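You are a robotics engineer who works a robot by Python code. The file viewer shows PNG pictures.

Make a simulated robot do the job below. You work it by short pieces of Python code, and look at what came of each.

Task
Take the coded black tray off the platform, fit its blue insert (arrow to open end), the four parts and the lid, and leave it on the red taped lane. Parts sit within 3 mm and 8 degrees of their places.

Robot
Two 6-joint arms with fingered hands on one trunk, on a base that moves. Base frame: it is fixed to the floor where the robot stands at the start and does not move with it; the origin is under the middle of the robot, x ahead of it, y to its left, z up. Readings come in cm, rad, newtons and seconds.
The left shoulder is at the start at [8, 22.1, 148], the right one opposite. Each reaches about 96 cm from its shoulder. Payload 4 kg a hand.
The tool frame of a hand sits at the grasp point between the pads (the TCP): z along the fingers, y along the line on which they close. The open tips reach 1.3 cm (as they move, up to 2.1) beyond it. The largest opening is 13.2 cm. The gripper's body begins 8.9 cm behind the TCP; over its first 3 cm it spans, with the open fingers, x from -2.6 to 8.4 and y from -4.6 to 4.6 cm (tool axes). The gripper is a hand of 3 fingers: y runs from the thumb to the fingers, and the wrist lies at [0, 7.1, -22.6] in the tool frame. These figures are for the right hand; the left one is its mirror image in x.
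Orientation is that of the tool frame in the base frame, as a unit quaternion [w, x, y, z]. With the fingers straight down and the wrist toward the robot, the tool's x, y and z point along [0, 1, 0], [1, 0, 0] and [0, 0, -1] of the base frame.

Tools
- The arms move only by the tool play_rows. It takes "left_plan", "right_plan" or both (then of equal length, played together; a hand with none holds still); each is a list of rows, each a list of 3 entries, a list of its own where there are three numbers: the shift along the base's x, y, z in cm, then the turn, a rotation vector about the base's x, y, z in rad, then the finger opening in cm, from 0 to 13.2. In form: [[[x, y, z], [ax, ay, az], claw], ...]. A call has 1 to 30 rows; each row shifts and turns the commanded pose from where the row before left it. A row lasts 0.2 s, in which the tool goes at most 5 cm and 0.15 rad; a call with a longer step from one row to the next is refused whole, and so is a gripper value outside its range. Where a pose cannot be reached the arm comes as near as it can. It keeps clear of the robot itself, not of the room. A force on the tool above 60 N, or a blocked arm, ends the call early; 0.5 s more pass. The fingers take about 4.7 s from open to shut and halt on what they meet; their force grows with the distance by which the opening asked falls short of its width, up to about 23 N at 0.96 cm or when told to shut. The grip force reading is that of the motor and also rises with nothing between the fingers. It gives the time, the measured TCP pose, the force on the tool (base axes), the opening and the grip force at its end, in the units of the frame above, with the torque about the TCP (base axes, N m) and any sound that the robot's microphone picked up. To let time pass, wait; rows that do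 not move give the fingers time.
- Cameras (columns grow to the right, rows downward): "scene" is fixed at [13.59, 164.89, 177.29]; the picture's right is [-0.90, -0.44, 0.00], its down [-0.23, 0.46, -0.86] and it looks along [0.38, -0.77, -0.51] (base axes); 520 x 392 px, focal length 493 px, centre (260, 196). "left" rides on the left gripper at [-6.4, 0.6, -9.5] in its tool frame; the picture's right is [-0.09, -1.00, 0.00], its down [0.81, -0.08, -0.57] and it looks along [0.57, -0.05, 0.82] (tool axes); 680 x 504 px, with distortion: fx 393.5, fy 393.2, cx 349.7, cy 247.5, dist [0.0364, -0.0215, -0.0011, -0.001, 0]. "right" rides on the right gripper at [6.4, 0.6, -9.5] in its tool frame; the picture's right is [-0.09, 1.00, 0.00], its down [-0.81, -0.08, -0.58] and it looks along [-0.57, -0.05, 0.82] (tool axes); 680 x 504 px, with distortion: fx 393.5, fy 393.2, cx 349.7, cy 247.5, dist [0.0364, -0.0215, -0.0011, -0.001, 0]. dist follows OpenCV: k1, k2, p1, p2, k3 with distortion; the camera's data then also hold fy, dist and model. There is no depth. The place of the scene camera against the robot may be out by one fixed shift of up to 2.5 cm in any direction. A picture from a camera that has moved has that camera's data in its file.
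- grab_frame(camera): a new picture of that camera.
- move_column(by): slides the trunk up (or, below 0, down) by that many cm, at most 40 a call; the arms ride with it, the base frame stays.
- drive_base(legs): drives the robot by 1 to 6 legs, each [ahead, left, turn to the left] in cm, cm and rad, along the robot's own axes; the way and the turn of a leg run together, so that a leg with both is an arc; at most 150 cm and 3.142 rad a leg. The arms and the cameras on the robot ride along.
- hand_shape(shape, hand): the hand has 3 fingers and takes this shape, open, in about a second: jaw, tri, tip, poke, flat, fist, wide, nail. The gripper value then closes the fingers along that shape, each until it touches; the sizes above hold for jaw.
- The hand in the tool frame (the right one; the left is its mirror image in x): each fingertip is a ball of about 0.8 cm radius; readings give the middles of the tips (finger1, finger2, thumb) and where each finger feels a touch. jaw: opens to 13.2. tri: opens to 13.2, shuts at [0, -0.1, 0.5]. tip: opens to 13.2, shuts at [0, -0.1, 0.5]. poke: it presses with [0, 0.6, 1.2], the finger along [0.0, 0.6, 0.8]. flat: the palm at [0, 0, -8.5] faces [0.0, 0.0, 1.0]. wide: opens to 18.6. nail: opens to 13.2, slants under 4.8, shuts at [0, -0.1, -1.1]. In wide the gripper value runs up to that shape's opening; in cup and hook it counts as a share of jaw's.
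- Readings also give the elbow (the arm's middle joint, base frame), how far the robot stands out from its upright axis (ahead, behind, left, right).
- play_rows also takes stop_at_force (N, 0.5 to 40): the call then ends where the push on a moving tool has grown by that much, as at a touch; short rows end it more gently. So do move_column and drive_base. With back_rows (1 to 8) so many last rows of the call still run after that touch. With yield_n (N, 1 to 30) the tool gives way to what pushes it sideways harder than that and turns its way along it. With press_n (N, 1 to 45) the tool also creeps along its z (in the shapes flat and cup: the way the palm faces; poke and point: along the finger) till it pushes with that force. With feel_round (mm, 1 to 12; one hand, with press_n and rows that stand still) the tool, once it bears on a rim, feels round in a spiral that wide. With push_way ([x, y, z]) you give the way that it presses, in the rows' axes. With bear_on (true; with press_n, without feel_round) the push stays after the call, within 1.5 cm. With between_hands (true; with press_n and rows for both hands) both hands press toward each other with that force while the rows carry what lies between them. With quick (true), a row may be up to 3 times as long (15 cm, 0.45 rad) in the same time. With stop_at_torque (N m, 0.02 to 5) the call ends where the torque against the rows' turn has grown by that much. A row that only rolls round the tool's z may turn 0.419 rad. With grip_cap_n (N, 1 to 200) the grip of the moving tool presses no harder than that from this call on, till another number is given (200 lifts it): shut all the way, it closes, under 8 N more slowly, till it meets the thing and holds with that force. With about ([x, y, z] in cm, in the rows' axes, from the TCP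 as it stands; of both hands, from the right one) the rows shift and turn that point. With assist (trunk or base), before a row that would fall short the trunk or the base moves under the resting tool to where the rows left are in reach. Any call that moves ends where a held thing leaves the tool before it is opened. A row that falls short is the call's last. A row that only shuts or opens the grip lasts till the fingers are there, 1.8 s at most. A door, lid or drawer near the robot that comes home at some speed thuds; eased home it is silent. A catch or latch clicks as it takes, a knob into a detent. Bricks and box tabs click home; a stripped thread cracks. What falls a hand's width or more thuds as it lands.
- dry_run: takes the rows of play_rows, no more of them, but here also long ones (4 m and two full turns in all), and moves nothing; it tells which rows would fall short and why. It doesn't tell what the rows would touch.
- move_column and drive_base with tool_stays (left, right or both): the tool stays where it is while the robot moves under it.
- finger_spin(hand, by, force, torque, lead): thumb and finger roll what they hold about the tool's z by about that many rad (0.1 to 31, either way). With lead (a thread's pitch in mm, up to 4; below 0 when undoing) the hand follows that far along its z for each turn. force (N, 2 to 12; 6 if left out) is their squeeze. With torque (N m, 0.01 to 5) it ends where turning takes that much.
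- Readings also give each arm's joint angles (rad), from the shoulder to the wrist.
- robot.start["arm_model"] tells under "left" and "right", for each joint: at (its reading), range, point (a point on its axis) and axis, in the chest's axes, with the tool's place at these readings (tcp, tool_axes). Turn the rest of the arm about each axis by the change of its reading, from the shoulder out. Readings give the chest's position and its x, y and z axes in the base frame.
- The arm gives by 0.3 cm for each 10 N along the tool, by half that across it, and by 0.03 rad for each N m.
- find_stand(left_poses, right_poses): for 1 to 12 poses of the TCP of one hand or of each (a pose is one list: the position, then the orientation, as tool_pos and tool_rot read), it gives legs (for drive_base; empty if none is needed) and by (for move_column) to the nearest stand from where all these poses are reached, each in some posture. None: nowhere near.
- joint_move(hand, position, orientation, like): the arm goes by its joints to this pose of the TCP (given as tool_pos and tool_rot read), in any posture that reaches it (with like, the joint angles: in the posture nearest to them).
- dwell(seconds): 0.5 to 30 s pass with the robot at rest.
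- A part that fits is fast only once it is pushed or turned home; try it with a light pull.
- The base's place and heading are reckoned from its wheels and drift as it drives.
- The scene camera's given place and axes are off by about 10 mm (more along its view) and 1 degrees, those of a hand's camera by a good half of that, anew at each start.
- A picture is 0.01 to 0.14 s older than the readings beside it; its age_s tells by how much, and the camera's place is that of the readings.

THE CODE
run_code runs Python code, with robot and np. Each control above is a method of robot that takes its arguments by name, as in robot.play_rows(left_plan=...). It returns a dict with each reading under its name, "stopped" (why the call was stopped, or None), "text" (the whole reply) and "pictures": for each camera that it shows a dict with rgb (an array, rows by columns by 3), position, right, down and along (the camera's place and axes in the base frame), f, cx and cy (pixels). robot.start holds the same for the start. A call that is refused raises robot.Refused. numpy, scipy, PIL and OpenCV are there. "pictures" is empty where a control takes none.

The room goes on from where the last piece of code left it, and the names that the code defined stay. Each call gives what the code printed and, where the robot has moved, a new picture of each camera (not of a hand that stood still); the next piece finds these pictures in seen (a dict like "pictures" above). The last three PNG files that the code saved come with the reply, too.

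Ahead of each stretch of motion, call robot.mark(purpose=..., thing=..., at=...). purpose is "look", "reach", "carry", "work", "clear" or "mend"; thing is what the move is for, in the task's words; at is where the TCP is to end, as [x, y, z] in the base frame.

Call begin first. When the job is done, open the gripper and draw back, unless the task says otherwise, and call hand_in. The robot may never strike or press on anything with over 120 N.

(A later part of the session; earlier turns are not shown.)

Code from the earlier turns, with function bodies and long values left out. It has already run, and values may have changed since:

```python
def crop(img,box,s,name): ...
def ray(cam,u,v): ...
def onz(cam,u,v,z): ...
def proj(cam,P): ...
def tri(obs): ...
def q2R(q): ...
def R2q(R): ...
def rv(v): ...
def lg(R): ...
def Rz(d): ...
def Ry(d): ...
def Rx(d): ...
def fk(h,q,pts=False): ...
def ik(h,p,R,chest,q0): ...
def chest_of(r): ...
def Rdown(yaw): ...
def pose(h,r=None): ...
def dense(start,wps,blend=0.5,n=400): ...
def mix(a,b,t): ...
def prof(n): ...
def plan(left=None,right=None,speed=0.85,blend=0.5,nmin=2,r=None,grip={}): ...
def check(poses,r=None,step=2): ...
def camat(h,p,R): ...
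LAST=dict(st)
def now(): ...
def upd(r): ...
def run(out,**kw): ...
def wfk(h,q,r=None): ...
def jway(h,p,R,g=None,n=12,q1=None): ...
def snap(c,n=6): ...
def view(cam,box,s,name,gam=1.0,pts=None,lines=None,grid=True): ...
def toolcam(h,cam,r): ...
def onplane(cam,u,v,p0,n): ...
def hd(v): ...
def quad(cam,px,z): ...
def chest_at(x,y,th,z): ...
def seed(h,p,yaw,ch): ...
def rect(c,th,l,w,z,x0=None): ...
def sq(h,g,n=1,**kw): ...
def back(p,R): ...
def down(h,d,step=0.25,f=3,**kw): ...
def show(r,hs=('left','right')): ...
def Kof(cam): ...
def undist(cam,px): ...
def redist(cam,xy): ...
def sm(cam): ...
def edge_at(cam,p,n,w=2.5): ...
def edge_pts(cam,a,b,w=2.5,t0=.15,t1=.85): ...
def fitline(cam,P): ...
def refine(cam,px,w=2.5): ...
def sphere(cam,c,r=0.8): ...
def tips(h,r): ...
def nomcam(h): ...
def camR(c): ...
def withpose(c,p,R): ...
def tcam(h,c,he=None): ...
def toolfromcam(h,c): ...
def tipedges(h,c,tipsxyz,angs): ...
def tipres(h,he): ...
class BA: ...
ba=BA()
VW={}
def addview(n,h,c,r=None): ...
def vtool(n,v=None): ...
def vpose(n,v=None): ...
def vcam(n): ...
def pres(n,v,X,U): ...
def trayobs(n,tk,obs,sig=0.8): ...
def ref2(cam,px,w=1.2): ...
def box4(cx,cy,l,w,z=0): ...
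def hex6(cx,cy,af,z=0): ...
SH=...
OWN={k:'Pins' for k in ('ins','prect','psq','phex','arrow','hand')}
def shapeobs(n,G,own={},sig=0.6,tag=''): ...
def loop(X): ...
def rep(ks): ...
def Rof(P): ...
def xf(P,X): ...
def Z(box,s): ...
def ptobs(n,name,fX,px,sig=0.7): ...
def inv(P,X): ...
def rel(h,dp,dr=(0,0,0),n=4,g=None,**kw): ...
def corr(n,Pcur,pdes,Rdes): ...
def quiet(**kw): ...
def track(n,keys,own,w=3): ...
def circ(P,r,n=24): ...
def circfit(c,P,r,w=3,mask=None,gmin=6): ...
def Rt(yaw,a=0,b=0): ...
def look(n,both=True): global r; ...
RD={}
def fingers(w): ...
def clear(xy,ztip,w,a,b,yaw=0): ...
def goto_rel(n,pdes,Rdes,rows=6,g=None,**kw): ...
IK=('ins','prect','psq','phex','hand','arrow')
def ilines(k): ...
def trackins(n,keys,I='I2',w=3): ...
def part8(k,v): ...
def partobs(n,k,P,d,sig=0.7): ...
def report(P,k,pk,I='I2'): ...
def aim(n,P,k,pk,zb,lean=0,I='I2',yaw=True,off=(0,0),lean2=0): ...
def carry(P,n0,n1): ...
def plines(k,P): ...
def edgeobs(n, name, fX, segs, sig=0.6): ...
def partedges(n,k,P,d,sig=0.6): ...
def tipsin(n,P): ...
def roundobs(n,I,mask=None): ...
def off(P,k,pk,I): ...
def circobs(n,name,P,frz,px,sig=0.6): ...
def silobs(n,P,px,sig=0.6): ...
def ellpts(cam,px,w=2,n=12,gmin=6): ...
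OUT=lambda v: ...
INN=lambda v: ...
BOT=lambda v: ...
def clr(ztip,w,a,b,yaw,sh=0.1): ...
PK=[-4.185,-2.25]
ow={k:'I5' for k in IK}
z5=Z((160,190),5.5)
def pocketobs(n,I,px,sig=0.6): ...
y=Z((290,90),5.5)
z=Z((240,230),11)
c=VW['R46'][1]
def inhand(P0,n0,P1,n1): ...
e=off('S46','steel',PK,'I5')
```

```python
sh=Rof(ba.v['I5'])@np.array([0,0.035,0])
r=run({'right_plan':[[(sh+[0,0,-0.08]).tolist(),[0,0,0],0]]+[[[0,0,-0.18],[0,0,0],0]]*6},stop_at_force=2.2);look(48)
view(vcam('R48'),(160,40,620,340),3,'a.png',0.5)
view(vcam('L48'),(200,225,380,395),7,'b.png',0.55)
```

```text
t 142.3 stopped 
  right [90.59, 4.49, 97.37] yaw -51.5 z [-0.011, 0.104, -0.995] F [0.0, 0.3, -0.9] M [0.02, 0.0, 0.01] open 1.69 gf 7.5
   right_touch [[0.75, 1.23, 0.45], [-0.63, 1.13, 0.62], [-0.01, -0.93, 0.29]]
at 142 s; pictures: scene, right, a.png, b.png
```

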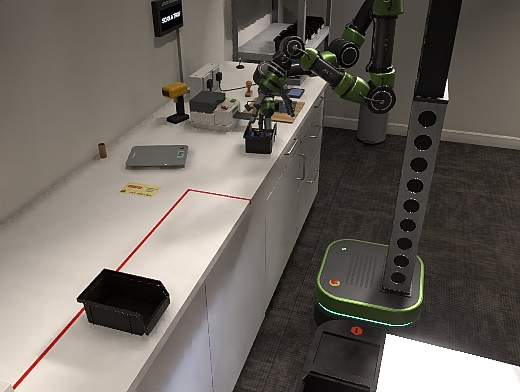

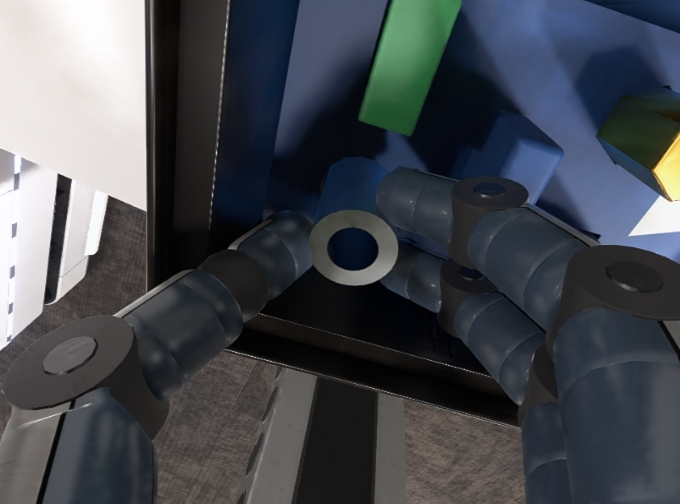

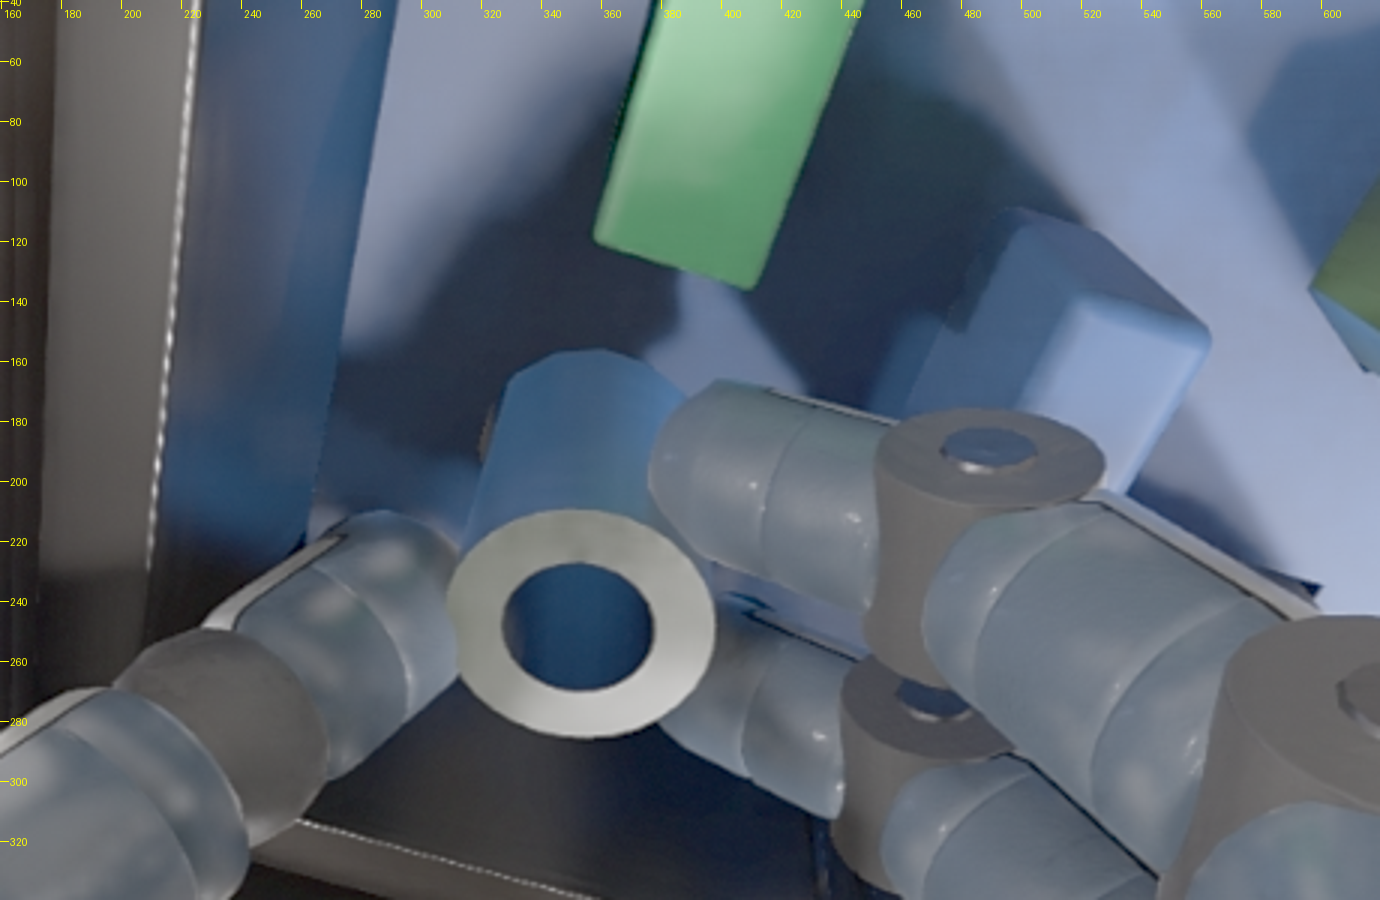

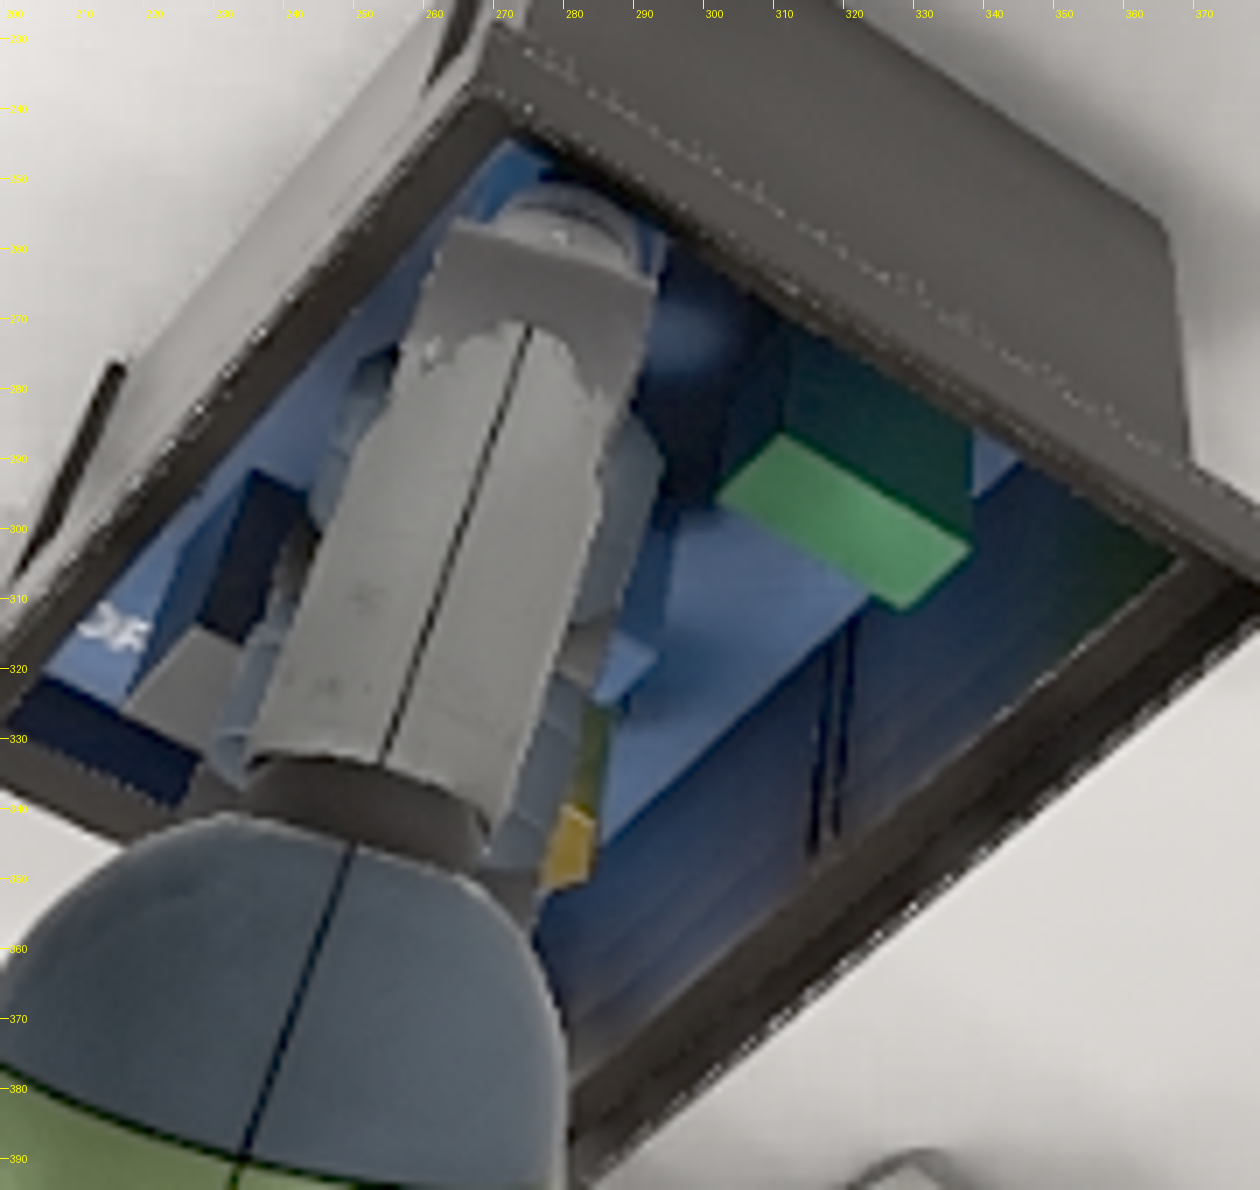

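```python
robot.mark(purpose='clear',thing='steel sleeve part',at=[95.2,0.5,106])
r=sq('right',2.35,2);look(49,False)
p,R,_=pose('right')
if r['right_grasp_force']<1:
    o,ps=plan(right=[(p+[0,0,6],R,2.35),([95.2,0.5,106],Rdown(-72),6)],speed=0.45);r=run(o);look(50)
    view(vcam('R50'),(40,0,580,300),2.5,'a.png',0.55)
    view(vcam('L50'),(160,190,400,410),5.5,'b.png',0.55)
```

```text
t 143.5 stopped 
  right [90.61, 4.48, 97.42] yaw -51.5 z [-0.009, 0.105, -0.994] F [-0.3, 0.0, 0.1] M [-0.01, 0.0, 0.01] open 2.4 gf 0.0
   left_mean force [0.0, -0.08, -0.09]
   right_mean force [-0.05, 0.09, -0.19]
   right_touch [[1.03, 3.49, -0.01], None, [0.2, -3.66, -0.59]]
  tips [[1.18, 1.9, 0.5], [-1.15, 1.79, 0.48], [0.01, -2.0, 0.29]]
t 146.0 stopped 
  right [95.18, 0.39, 106.2] yaw -71.7 z [-0.004, 0.001, -1.0] F [0.0, 0.0, 0.5] M [0.0, 0.0, 0.0] open 5.93 gf 0.0
at 146 s; pictures: scene, right, a.png, b.png
```

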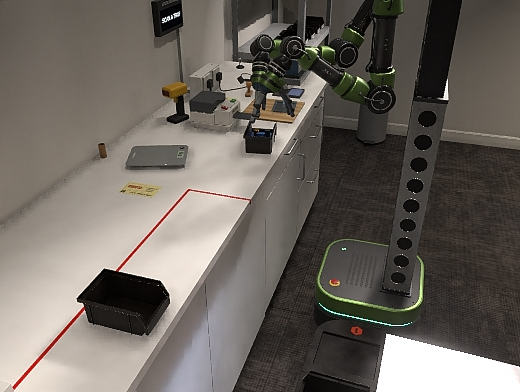

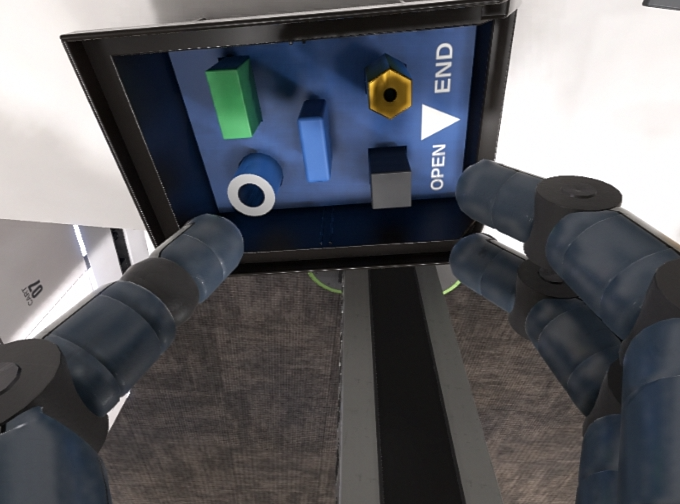

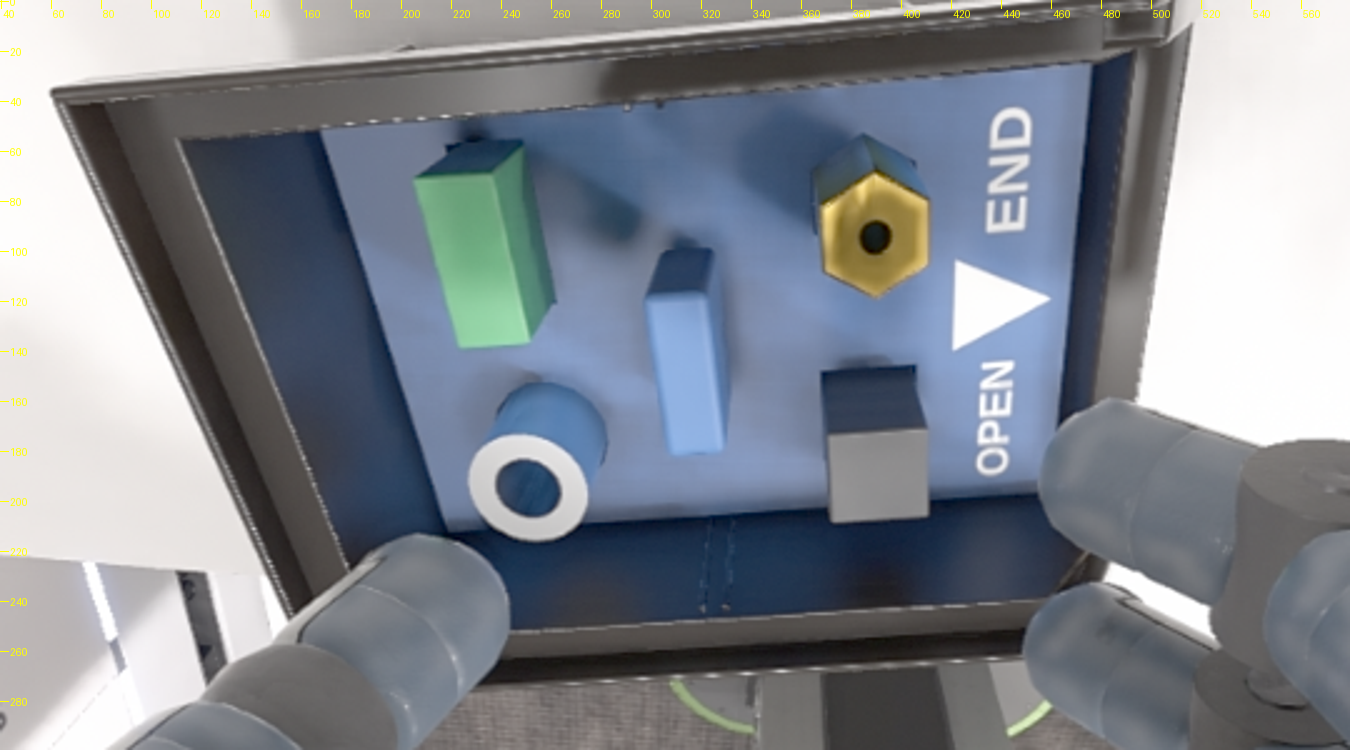

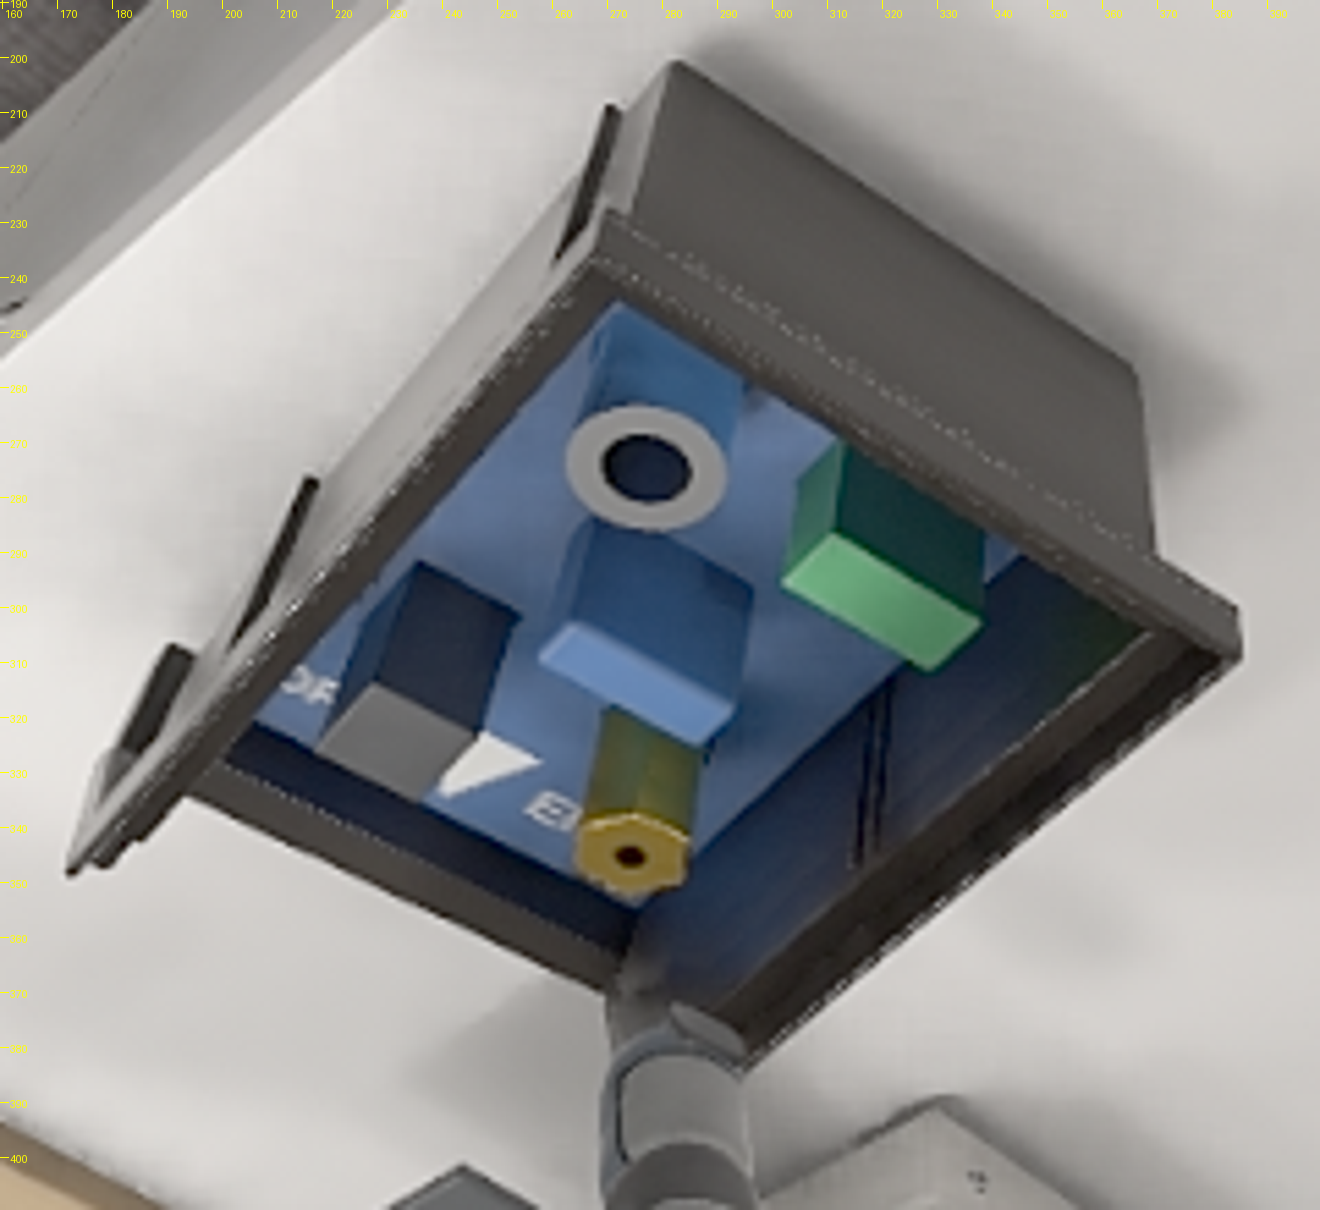

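```python
ba.var('I6',ba.v['I5'],[.3,.3,.1,1]);ba.var('tray4',ba.v['tray3'],[.3,.3,.02,1])
for a,b in (('Gs3','Gs2'),('Bs3','Bs2'),('Hs3','Hs')): ba.var(a,ba.v[b],[1,1,1,10])
ba.var('Ss3',[*xf(ba.v['I5'],[[*PK,2.6]])[0],0],[1,1,1,1])
ow={k:'I6' for k in IK};ow.update(green='Gs3',black='Bs3',brass='Hs3')
y=Z((40,0),2.5);c=VW['R50'][1];l=VW['L50'][1]
shapeobs('R50',{'arrow':ref2(c,[y(955,259),y(1053,298),y(953,351)]),'green':ref2(c,[y(414,179),y(494,172),y(530,344),y(457,348)]),'black':ref2(c,[y(826,433),y(928,427),y(930,517),y(832,523)]),
 'brass':ref2(c,[y(875,171),y(930,203),y(930,268),y(877,299),y(824,271),y(819,207)]),'psq':[y(821,371),y(916,364),None,None],'prect':[y(445,144),None,y(557,302),None],'ins':[None,None,None,y(447,533)],'phex':[y(864,132),y(916,161),None,None,None,None]},ow)
circobs('R50','i','Ss3',INN,ellpts(c,[y(495,484),y(524,457),y(561,490),y(531,517),y(503,465),y(553,509)],1.5))
circobs('R50','o','Ss3',OUT,ellpts(c,[y(469,481),y(522,434),y(588,495),y(535,541),y(484,448),y(574,528)],1.5))
trayobs('R50','tray4',[('rimB',1,y(49,91)),('ledgeB',1,y(178,140)),('ledgeF',1,y(1100,63))])
edgeobs('R50','led',lambda v:[xf(v['tray4'],[v['ledgeB']*[1,-1,1],v['ledgeF']*[1,-1,1]])],[[y(560,628),y(1000,603)]])
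shapeobs('L50',{'green':ref2(l,[z5(983,622),z5(929,673),z5(779,581),z5(833,531)]),'black':ref2(l,[z5(478,737),z5(418,801),z5(314,748),z5(375,683)]),'arrow':[z5(542,762),z5(440,802),None],'ins':[None,z5(637,910),None,None],'psq':[None,None,None,z5(417,560)]},ow)
ptobs('L50','hole',lambda v:[v['Hs3'][:3],v['Ss3'][:3]],[z5(629,856),z5(647,469)],0.5)
trayobs('L50','tray4',[('rimF',-1,z5(65,875)),('rimB',-1,z5(597,254)),('rimB',1,z5(1243,658)),('ledgeB',1,z5(1153,630)),('ledgeB',-1,z5(617,299)),('bot',-1,z5(672,59)),('bot',1,z5(1136,365))])
quiet();rep(['I6','tray4','Plid','lid','knob','ledgeB','rimB'])
v=ba.v;print('insert in tray',inv(v['tray4'],v['I6'][:3]),v['I6'][3]-v['tray4'][3])
for P,k,pk in (('Gs3','green',v['prect']),('Bs3','black',v['psq']),('Hs3','brass',v['phex']),('Ss3','steel',PK)): print(k,end=' ');report(P,k,pk,'I6')
view(vcam('R10'),(270,200,540,380),5,'a.png',1.2)
view(vcam('R18'),(360,0,680,240),4,'b.png',1.2)
c=vcam('R17');yy=Z((40,0),2.3)
print('rim inner foot',inv(v['tray2'],[onz(c,*yy(*p),v['tray2'][2]+6.9) for p in [(93,92),(326,641),(1003,603)]]))
```

```text
{'R50i': 0.37, 'R50o': 0.3, 'R50tray4': 0.29, 'R50led': 0.47, 'L50': 0.36, 'L50hole': 0.3, 'L50tray4': 0.37}
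I6 [ 94.2    1.28  94.34 -71.75] [0.06 0.06 0.05 0.16]
tray4 [ 91.51   9.49  91.56 -71.75] [0.06 0.06 0.02 0.14]
Plid [101.62 -39.18  93.38 -73.31] [0.05 0.03 0.05 0.13]
lid [14.37 10.54] [0.03 0.04]
knob [0.03 4.27 1.33 2.  ] [0.03 0.06 0.08 0.05]
ledgeB [1.02 4.72 6.92] [0.02 0.01 0.03]
rimB [0.   5.54 7.79] [0.   0.01 0.03]
insert in tray [ 8.65 -0.01  2.77] 0.005420999654830894
green bottom off [ 0.02 -0.08 -1.99] top off [ 0.02 -0.08  2.42] yaw off -0.6
black bottom off [-0.01 -0.09 -2.06] top off [-0.01 -0.09  2.9 ] yaw off 0.3
brass bottom off [ 0.01 -0.06 -1.99] top off [ 0.01 -0.06  2.72] yaw off -1.1
steel bottom off [ 0.01 -0.02 -2.09] top off [ 0.01 -0.02  2.55] yaw off 71.7
rim inner foot [[ 0.12  5.25  6.9 ]
 [ 0.13 -5.44  6.9 ]
 [14.83 -5.53  6.9 ]]
at 146 s; pictures: a.png, b.png
```

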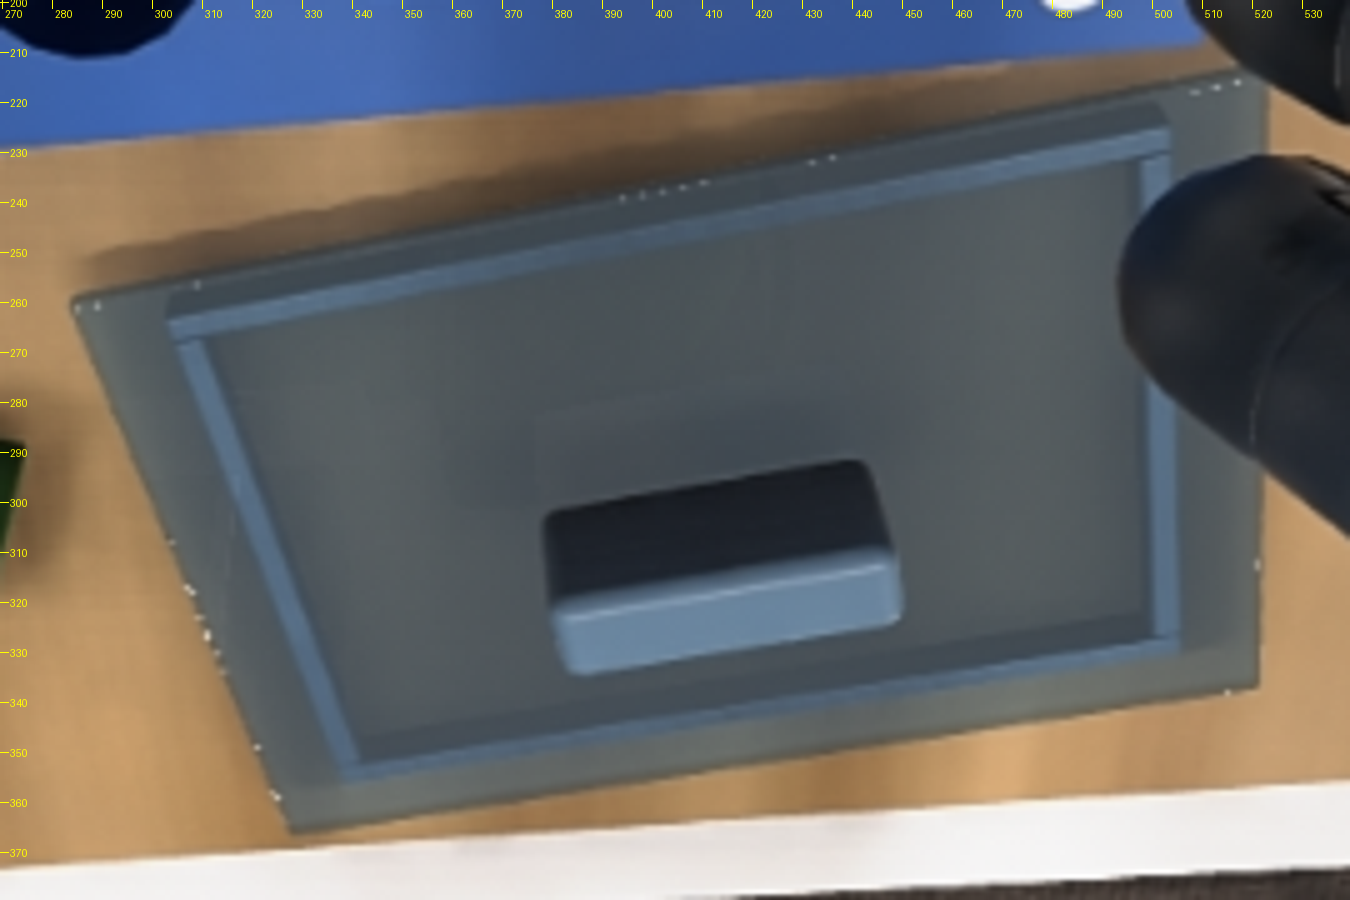

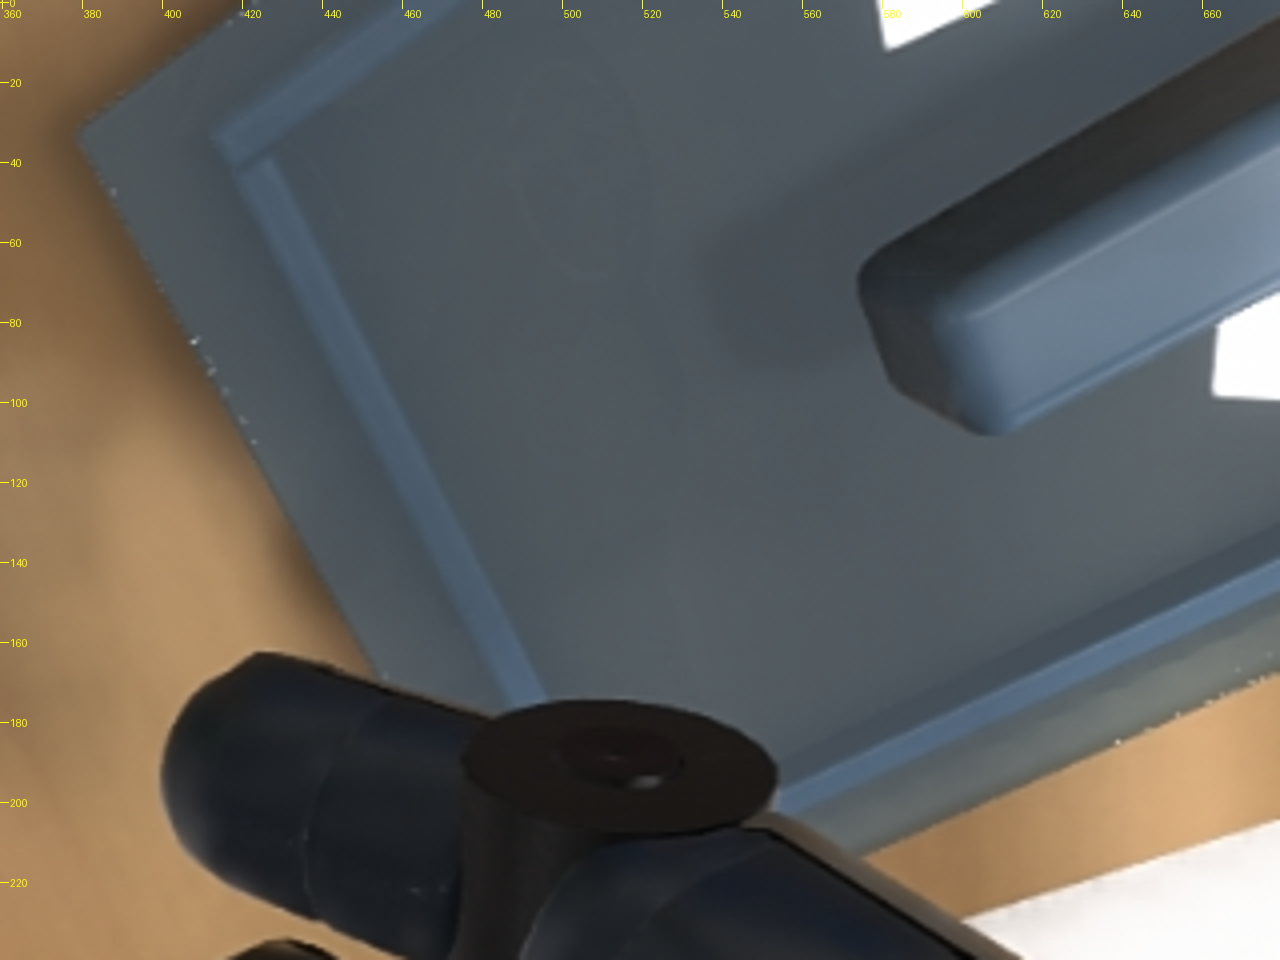

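```python
y=Z((270,200),5);c=vcam('R10');PL=ba.v['Plid']
print('skirt',inv(PL,[onz(c,*y(*p),PL[2]-0.22) for p in [(166,322),(1170,125),(1180,650),(346,783)]]))
y=Z((360,0),4);c=vcam('R18')
print('knob foot',inv(PL,[onz(c,*y(*p),PL[2]+0.15) for p in [(1000,180),(1200,63),(872,335)]]),'top',inv(PL,[onz(c,*y(*p),PL[2]+1.85) for p in [(1100,383),(1250,305)]]))
Rb=Rt(PL[3],0,0)
o,ps=plan(right=[([PL[0],PL[1]+6,102],Rb,5.8),([PL[0],PL[1],99],Rb,5.8)],speed=0.55);check(ps)
print(robot.dry_run(**o)['text'])
ch=chest_of(LAST)
for p in ([PL[0],PL[1],95],[PL[0],PL[1],101],[PL[0],PL[1],104],[99,-30,104],[96,-15,104]):
    print(p,ik('right',p,Rb,ch,seed('right',p,PL[3],ch))[1:])
```

```text
skirt [[-6.21  4.49 -0.22]
 [ 6.16  4.57 -0.22]
 [ 6.16 -4.49 -0.22]
 [-6.17 -4.58 -0.22]]
knob foot [[-0.93  0.62  0.15]
 [ 0.59  0.62  0.15]
 [-2.16 -0.03  0.15]] top [[-1.25 -0.67  1.85]
 [-0.2  -0.68  1.85]]
right 18 rows; margins 0.51 0.49 0.42 0.36 0.30 0.24 0.18 0.13 0.10 0.09 0.09 q [ 0.21  0.18  0.    1.55  0.7  -1.91  1.41]
every row is in reach
right fingertips at the last pose, as now bent (base frame): [[103.8, -42.3, 98.4], [101.5, -43.0, 98.4], [100.4, -35.3, 98.5]]
[np.float64(101.62278370906141), np.float64(-39.18409781647395), 95] (3.737175212435845e-05, 0.18341636973300446)
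[np.float64(101.62278370906141), np.float64(-39.18409781647395), 101] (1.897763511354244e-11, 0.0497428045703634)
[np.float64(101.62278370906141), np.float64(-39.18409781647395), 104] (0.36430137967973547, 4.440892098500626e-16)
[99, -30, 104] (3.197442310920451e-14, 0.11150705052015342)
[96, -15, 104] (5.2154019068607024e-14, 0.3414723274138938)
at 146 s; pictures: scene
```

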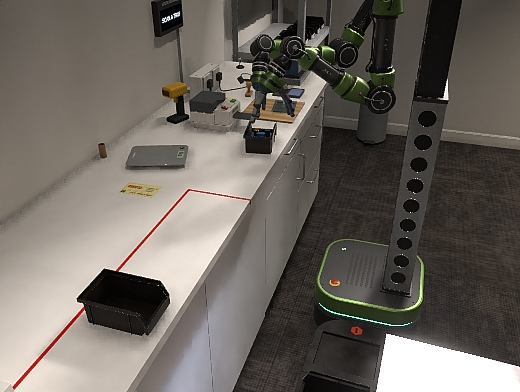

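```python
robot.mark(purpose='reach',thing='lid',at=[PL[0],PL[1],95])
r=run(o);look(51)
view(vcam('R51'),(80,0,620,330),2.5,'a.png',0.9,lines=[loop(xf(ba.v['Plid'],SH[k](ba.v))) for k in ('lid','knob')])
```

```text
t 150.7 stopped 
  right [101.7, -38.9, 98.75] yaw -73.3 z [-0.002, 0.002, -1.0] F [0.3, 0.4, -0.3] M [0.0, 0.0, -0.03] open 5.83 gf 0.1
at 151 s; pictures: scene, right, a.png
```

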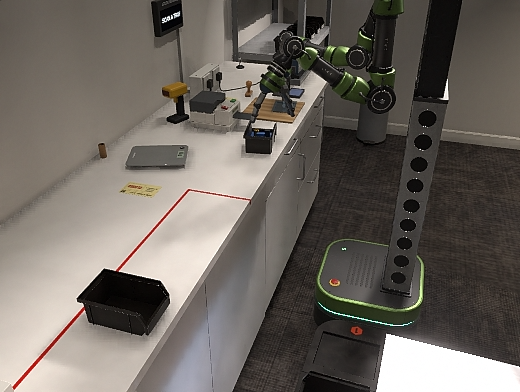

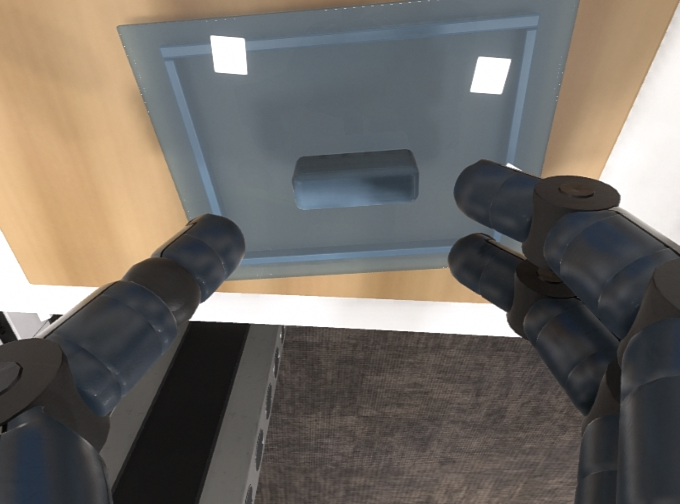

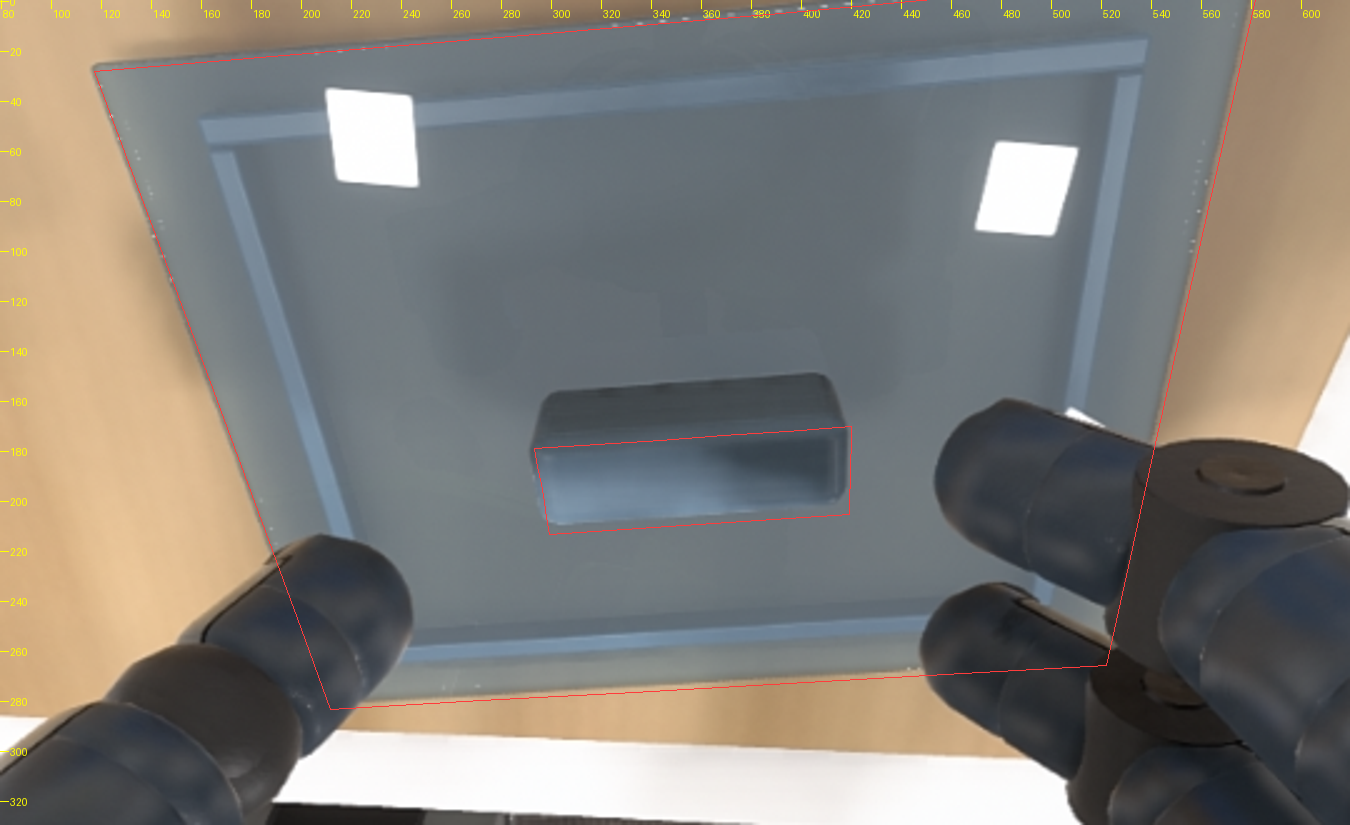

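```python
y=Z((80,0),2.5)
ba.var('skirt',[12.35,9.06,-0.2],[.3,.3,.1]);SH['skirt']=lambda v:box4(0,0,*v['skirt']);OWN['skirt']='Plid'
def lidedges(n,P,d,sig=0.8):
    ids=list(d);edgeobs(n,'lide',lambda v:[xf(v[P],SH[k](v)[[i,(i+1)%4]]) for k,i in ids],[d[i] for i in ids],sig)
shapeobs('R51',{'lid':[y(90,66),None,None,None],'skirt':[y(199,120),y(1148,39),None,None]})
lidedges('R51','Plid',{('lid',1):[y(1246,10),y(1160,420)],('lid',2):[y(420,696),y(900,673)],('lid',3):[y(265,530)],('skirt',2):[y(430,659),y(900,632)]})
yy=Z((270,200),5);shapeobs('R10',{'skirt':[yy(*p) for p in [(166,322),(1170,125),(1180,650),(346,783)]]},tag='s')
quiet();rep(['Plid','lid','skirt'])
PL=ba.v['Plid'];Rg=Rt(PL[3],-1,0);pg=PL[:3]+[0,0,1.2]-Rg@[0,0.12,.5];print(pg)
r=goto_rel('R51',pg,Rg,7,5.2,stop_at_force=3);look(52,False);tipsin(52,'Plid')
view(vcam('R52'),(0,20,680,400),2,'a.png',0.9,lines=[loop(xf(ba.v['Plid'],SH[k](ba.v))) for k in ('lid','knob','skirt')])
```

```text
{'R50led': 0.46, 'L50': 0.36, 'L50hole': 0.29, 'L50tray4': 0.37, 'R51': 0.48, 'R51lide': 1.05, 'R10s': 0.63}
Plid [101.63 -39.17  93.38 -73.29] [0.04 0.03 0.04 0.11]
lid [14.37 10.52] [0.03 0.03]
skirt [12.31  9.05 -0.23] [0.04 0.04 0.03]
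[101.6  -39.05  95.08]
t 152.9 stopped 
  right [101.49, -39.15, 95.17] yaw -73.9 z [0.005, -0.022, -1.0] F [0.4, -0.1, -0.9] M [0.01, -0.02, -0.01] open 5.29 gf 0.0
tips in part [[3.35, 1.05, 1.38], [3.49, -1.33, 1.32], [-3.65, -0.03, 1.33]]
at 153 s; pictures: scene, right, a.png
```

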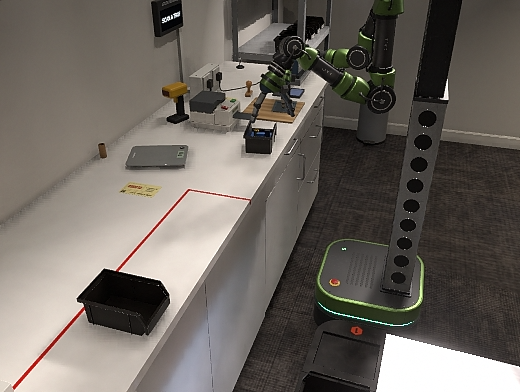

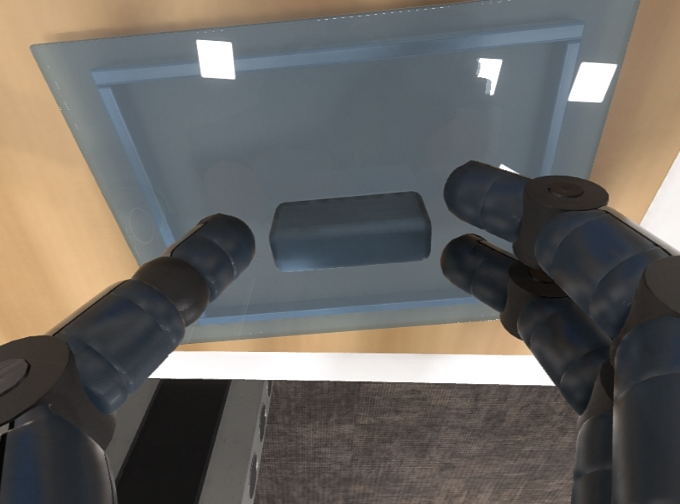

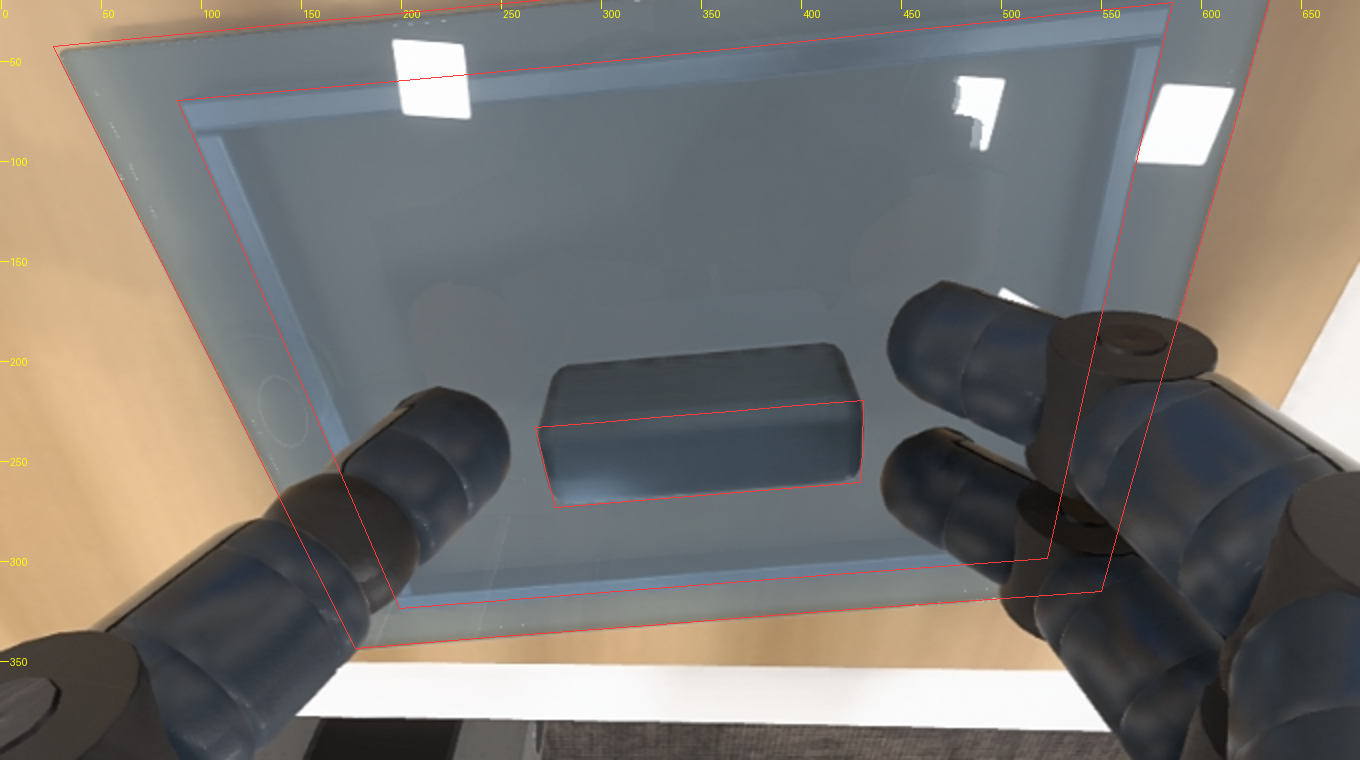

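```python
p,R,_=pose('right')
r=run({'right_plan':[[(R@[0.11,0,0.22]).tolist(),[0,0,0.006],4.8]]+[[[0,0,0],[0,0,0],0]]*4},grip_cap_n=7.5);print(r['right_fingertips'])
look(53,False)
view(vcam('R53'),(0,20,680,400),2,'a.png',0.9,lines=[loop(xf(ba.v['Plid'],SH[k](ba.v))) for k in ('lid','skirt')])
```

```text
t 155.2 stopped 
  right [101.73, -39.19, 94.83] yaw -73.2 z [0.005, -0.021, -1.0] F [0.1, -0.4, 0.0] M [0.05, 0.02, 0.01] open 3.87 gf 6.8
   left_mean force [0.15, 0.0, 0.02]
   right_mean force [-0.06, 0.0, 0.37]
   right_touch [[0.57, 2.3, 0.56], [-0.78, 2.33, 0.55], [0.03, -2.25, 0.57]]
[[1.23, 2.67, 0.47], [-1.16, 2.78, 0.47], [-0.07, -2.85, 0.41]]
at 155 s; pictures: scene, right, a.png
```

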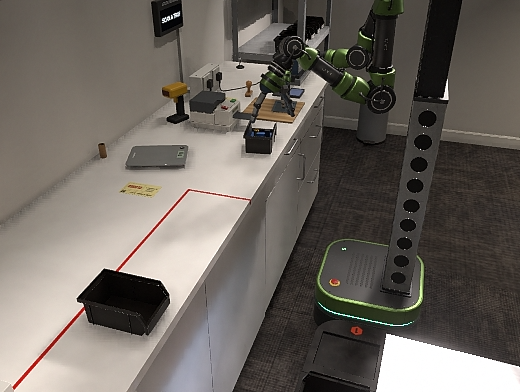

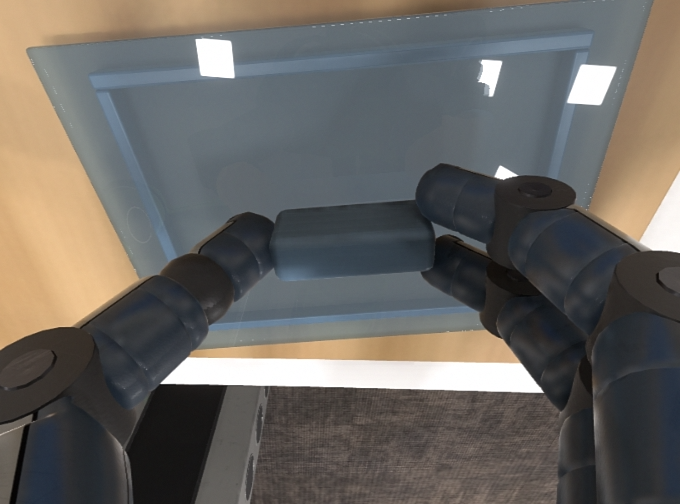

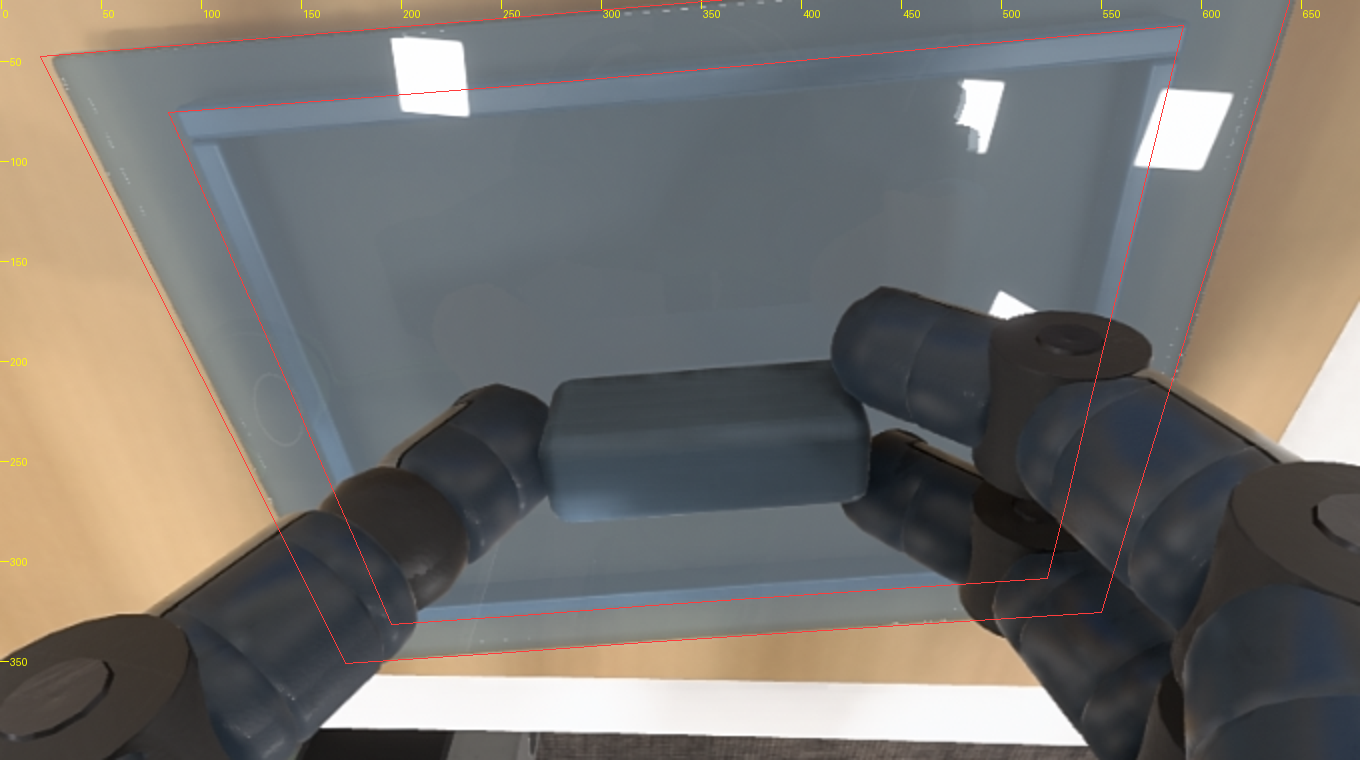

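```python
T=ba.v['tray4'];dp,dr=corr('R53',ba.v['Plid'],xf(T,[[7.45,0,9.6]])[0],Rof(T));p,R=vtool('R53');pt=p+dp;Rp=rv(dr)@R;print(pt)
o,ps=plan(right=[(p+[0,0,5],R),([99,-28,104],R),([pt[0],pt[1],104.6],Rp),(pt,Rp)],speed=0.5,blend=0.45);check(ps)
d=robot.dry_run(**o)['text'];print(d)
robot.mark(purpose='carry',thing='lid',at=[pt[0],pt[1],100.2])
if d.startswith('every'):
    r=run(o);look(54)
    ba.var('D54',carry(ba.v['Plid'],'R53','R54'),[2,2,2,10,10,10])
    view(vcam('R54'),(0,0,680,400),2,'a.png',0.6)
    view(vcam('L54'),(150,190,410,440),5,'b.png',0.6)
```

```text
[ 93.88   2.45 102.61]
right 23 rows; margins 0.20 0.15 0.09 0.11 0.15 0.20 0.27 0.34 0.40 0.47 0.54 0.61 0.63 q [-0.67  0.46  0.    1.25  0.59 -1.38  2.06]
every row is in reach
right fingertips at the last pose, as now bent (base frame): [[95.8, 0.4, 102.3], [93.6, -0.4, 102.3], [92.9, 5.3, 102.3]]
t 160.4 stopped 
  right [93.92, 2.76, 102.76] yaw -71.7 z [0.006, -0.025, -1.0] F [-0.3, 0.2, -0.8] M [-0.01, -0.02, 0.03] open 3.93 gf 7.1
   right_touch [[0.64, 2.36, 0.54], [-0.81, 2.34, 0.55], [-0.04, -2.09, 0.53]]
at 160 s; pictures: scene, right, a.png, b.png
```

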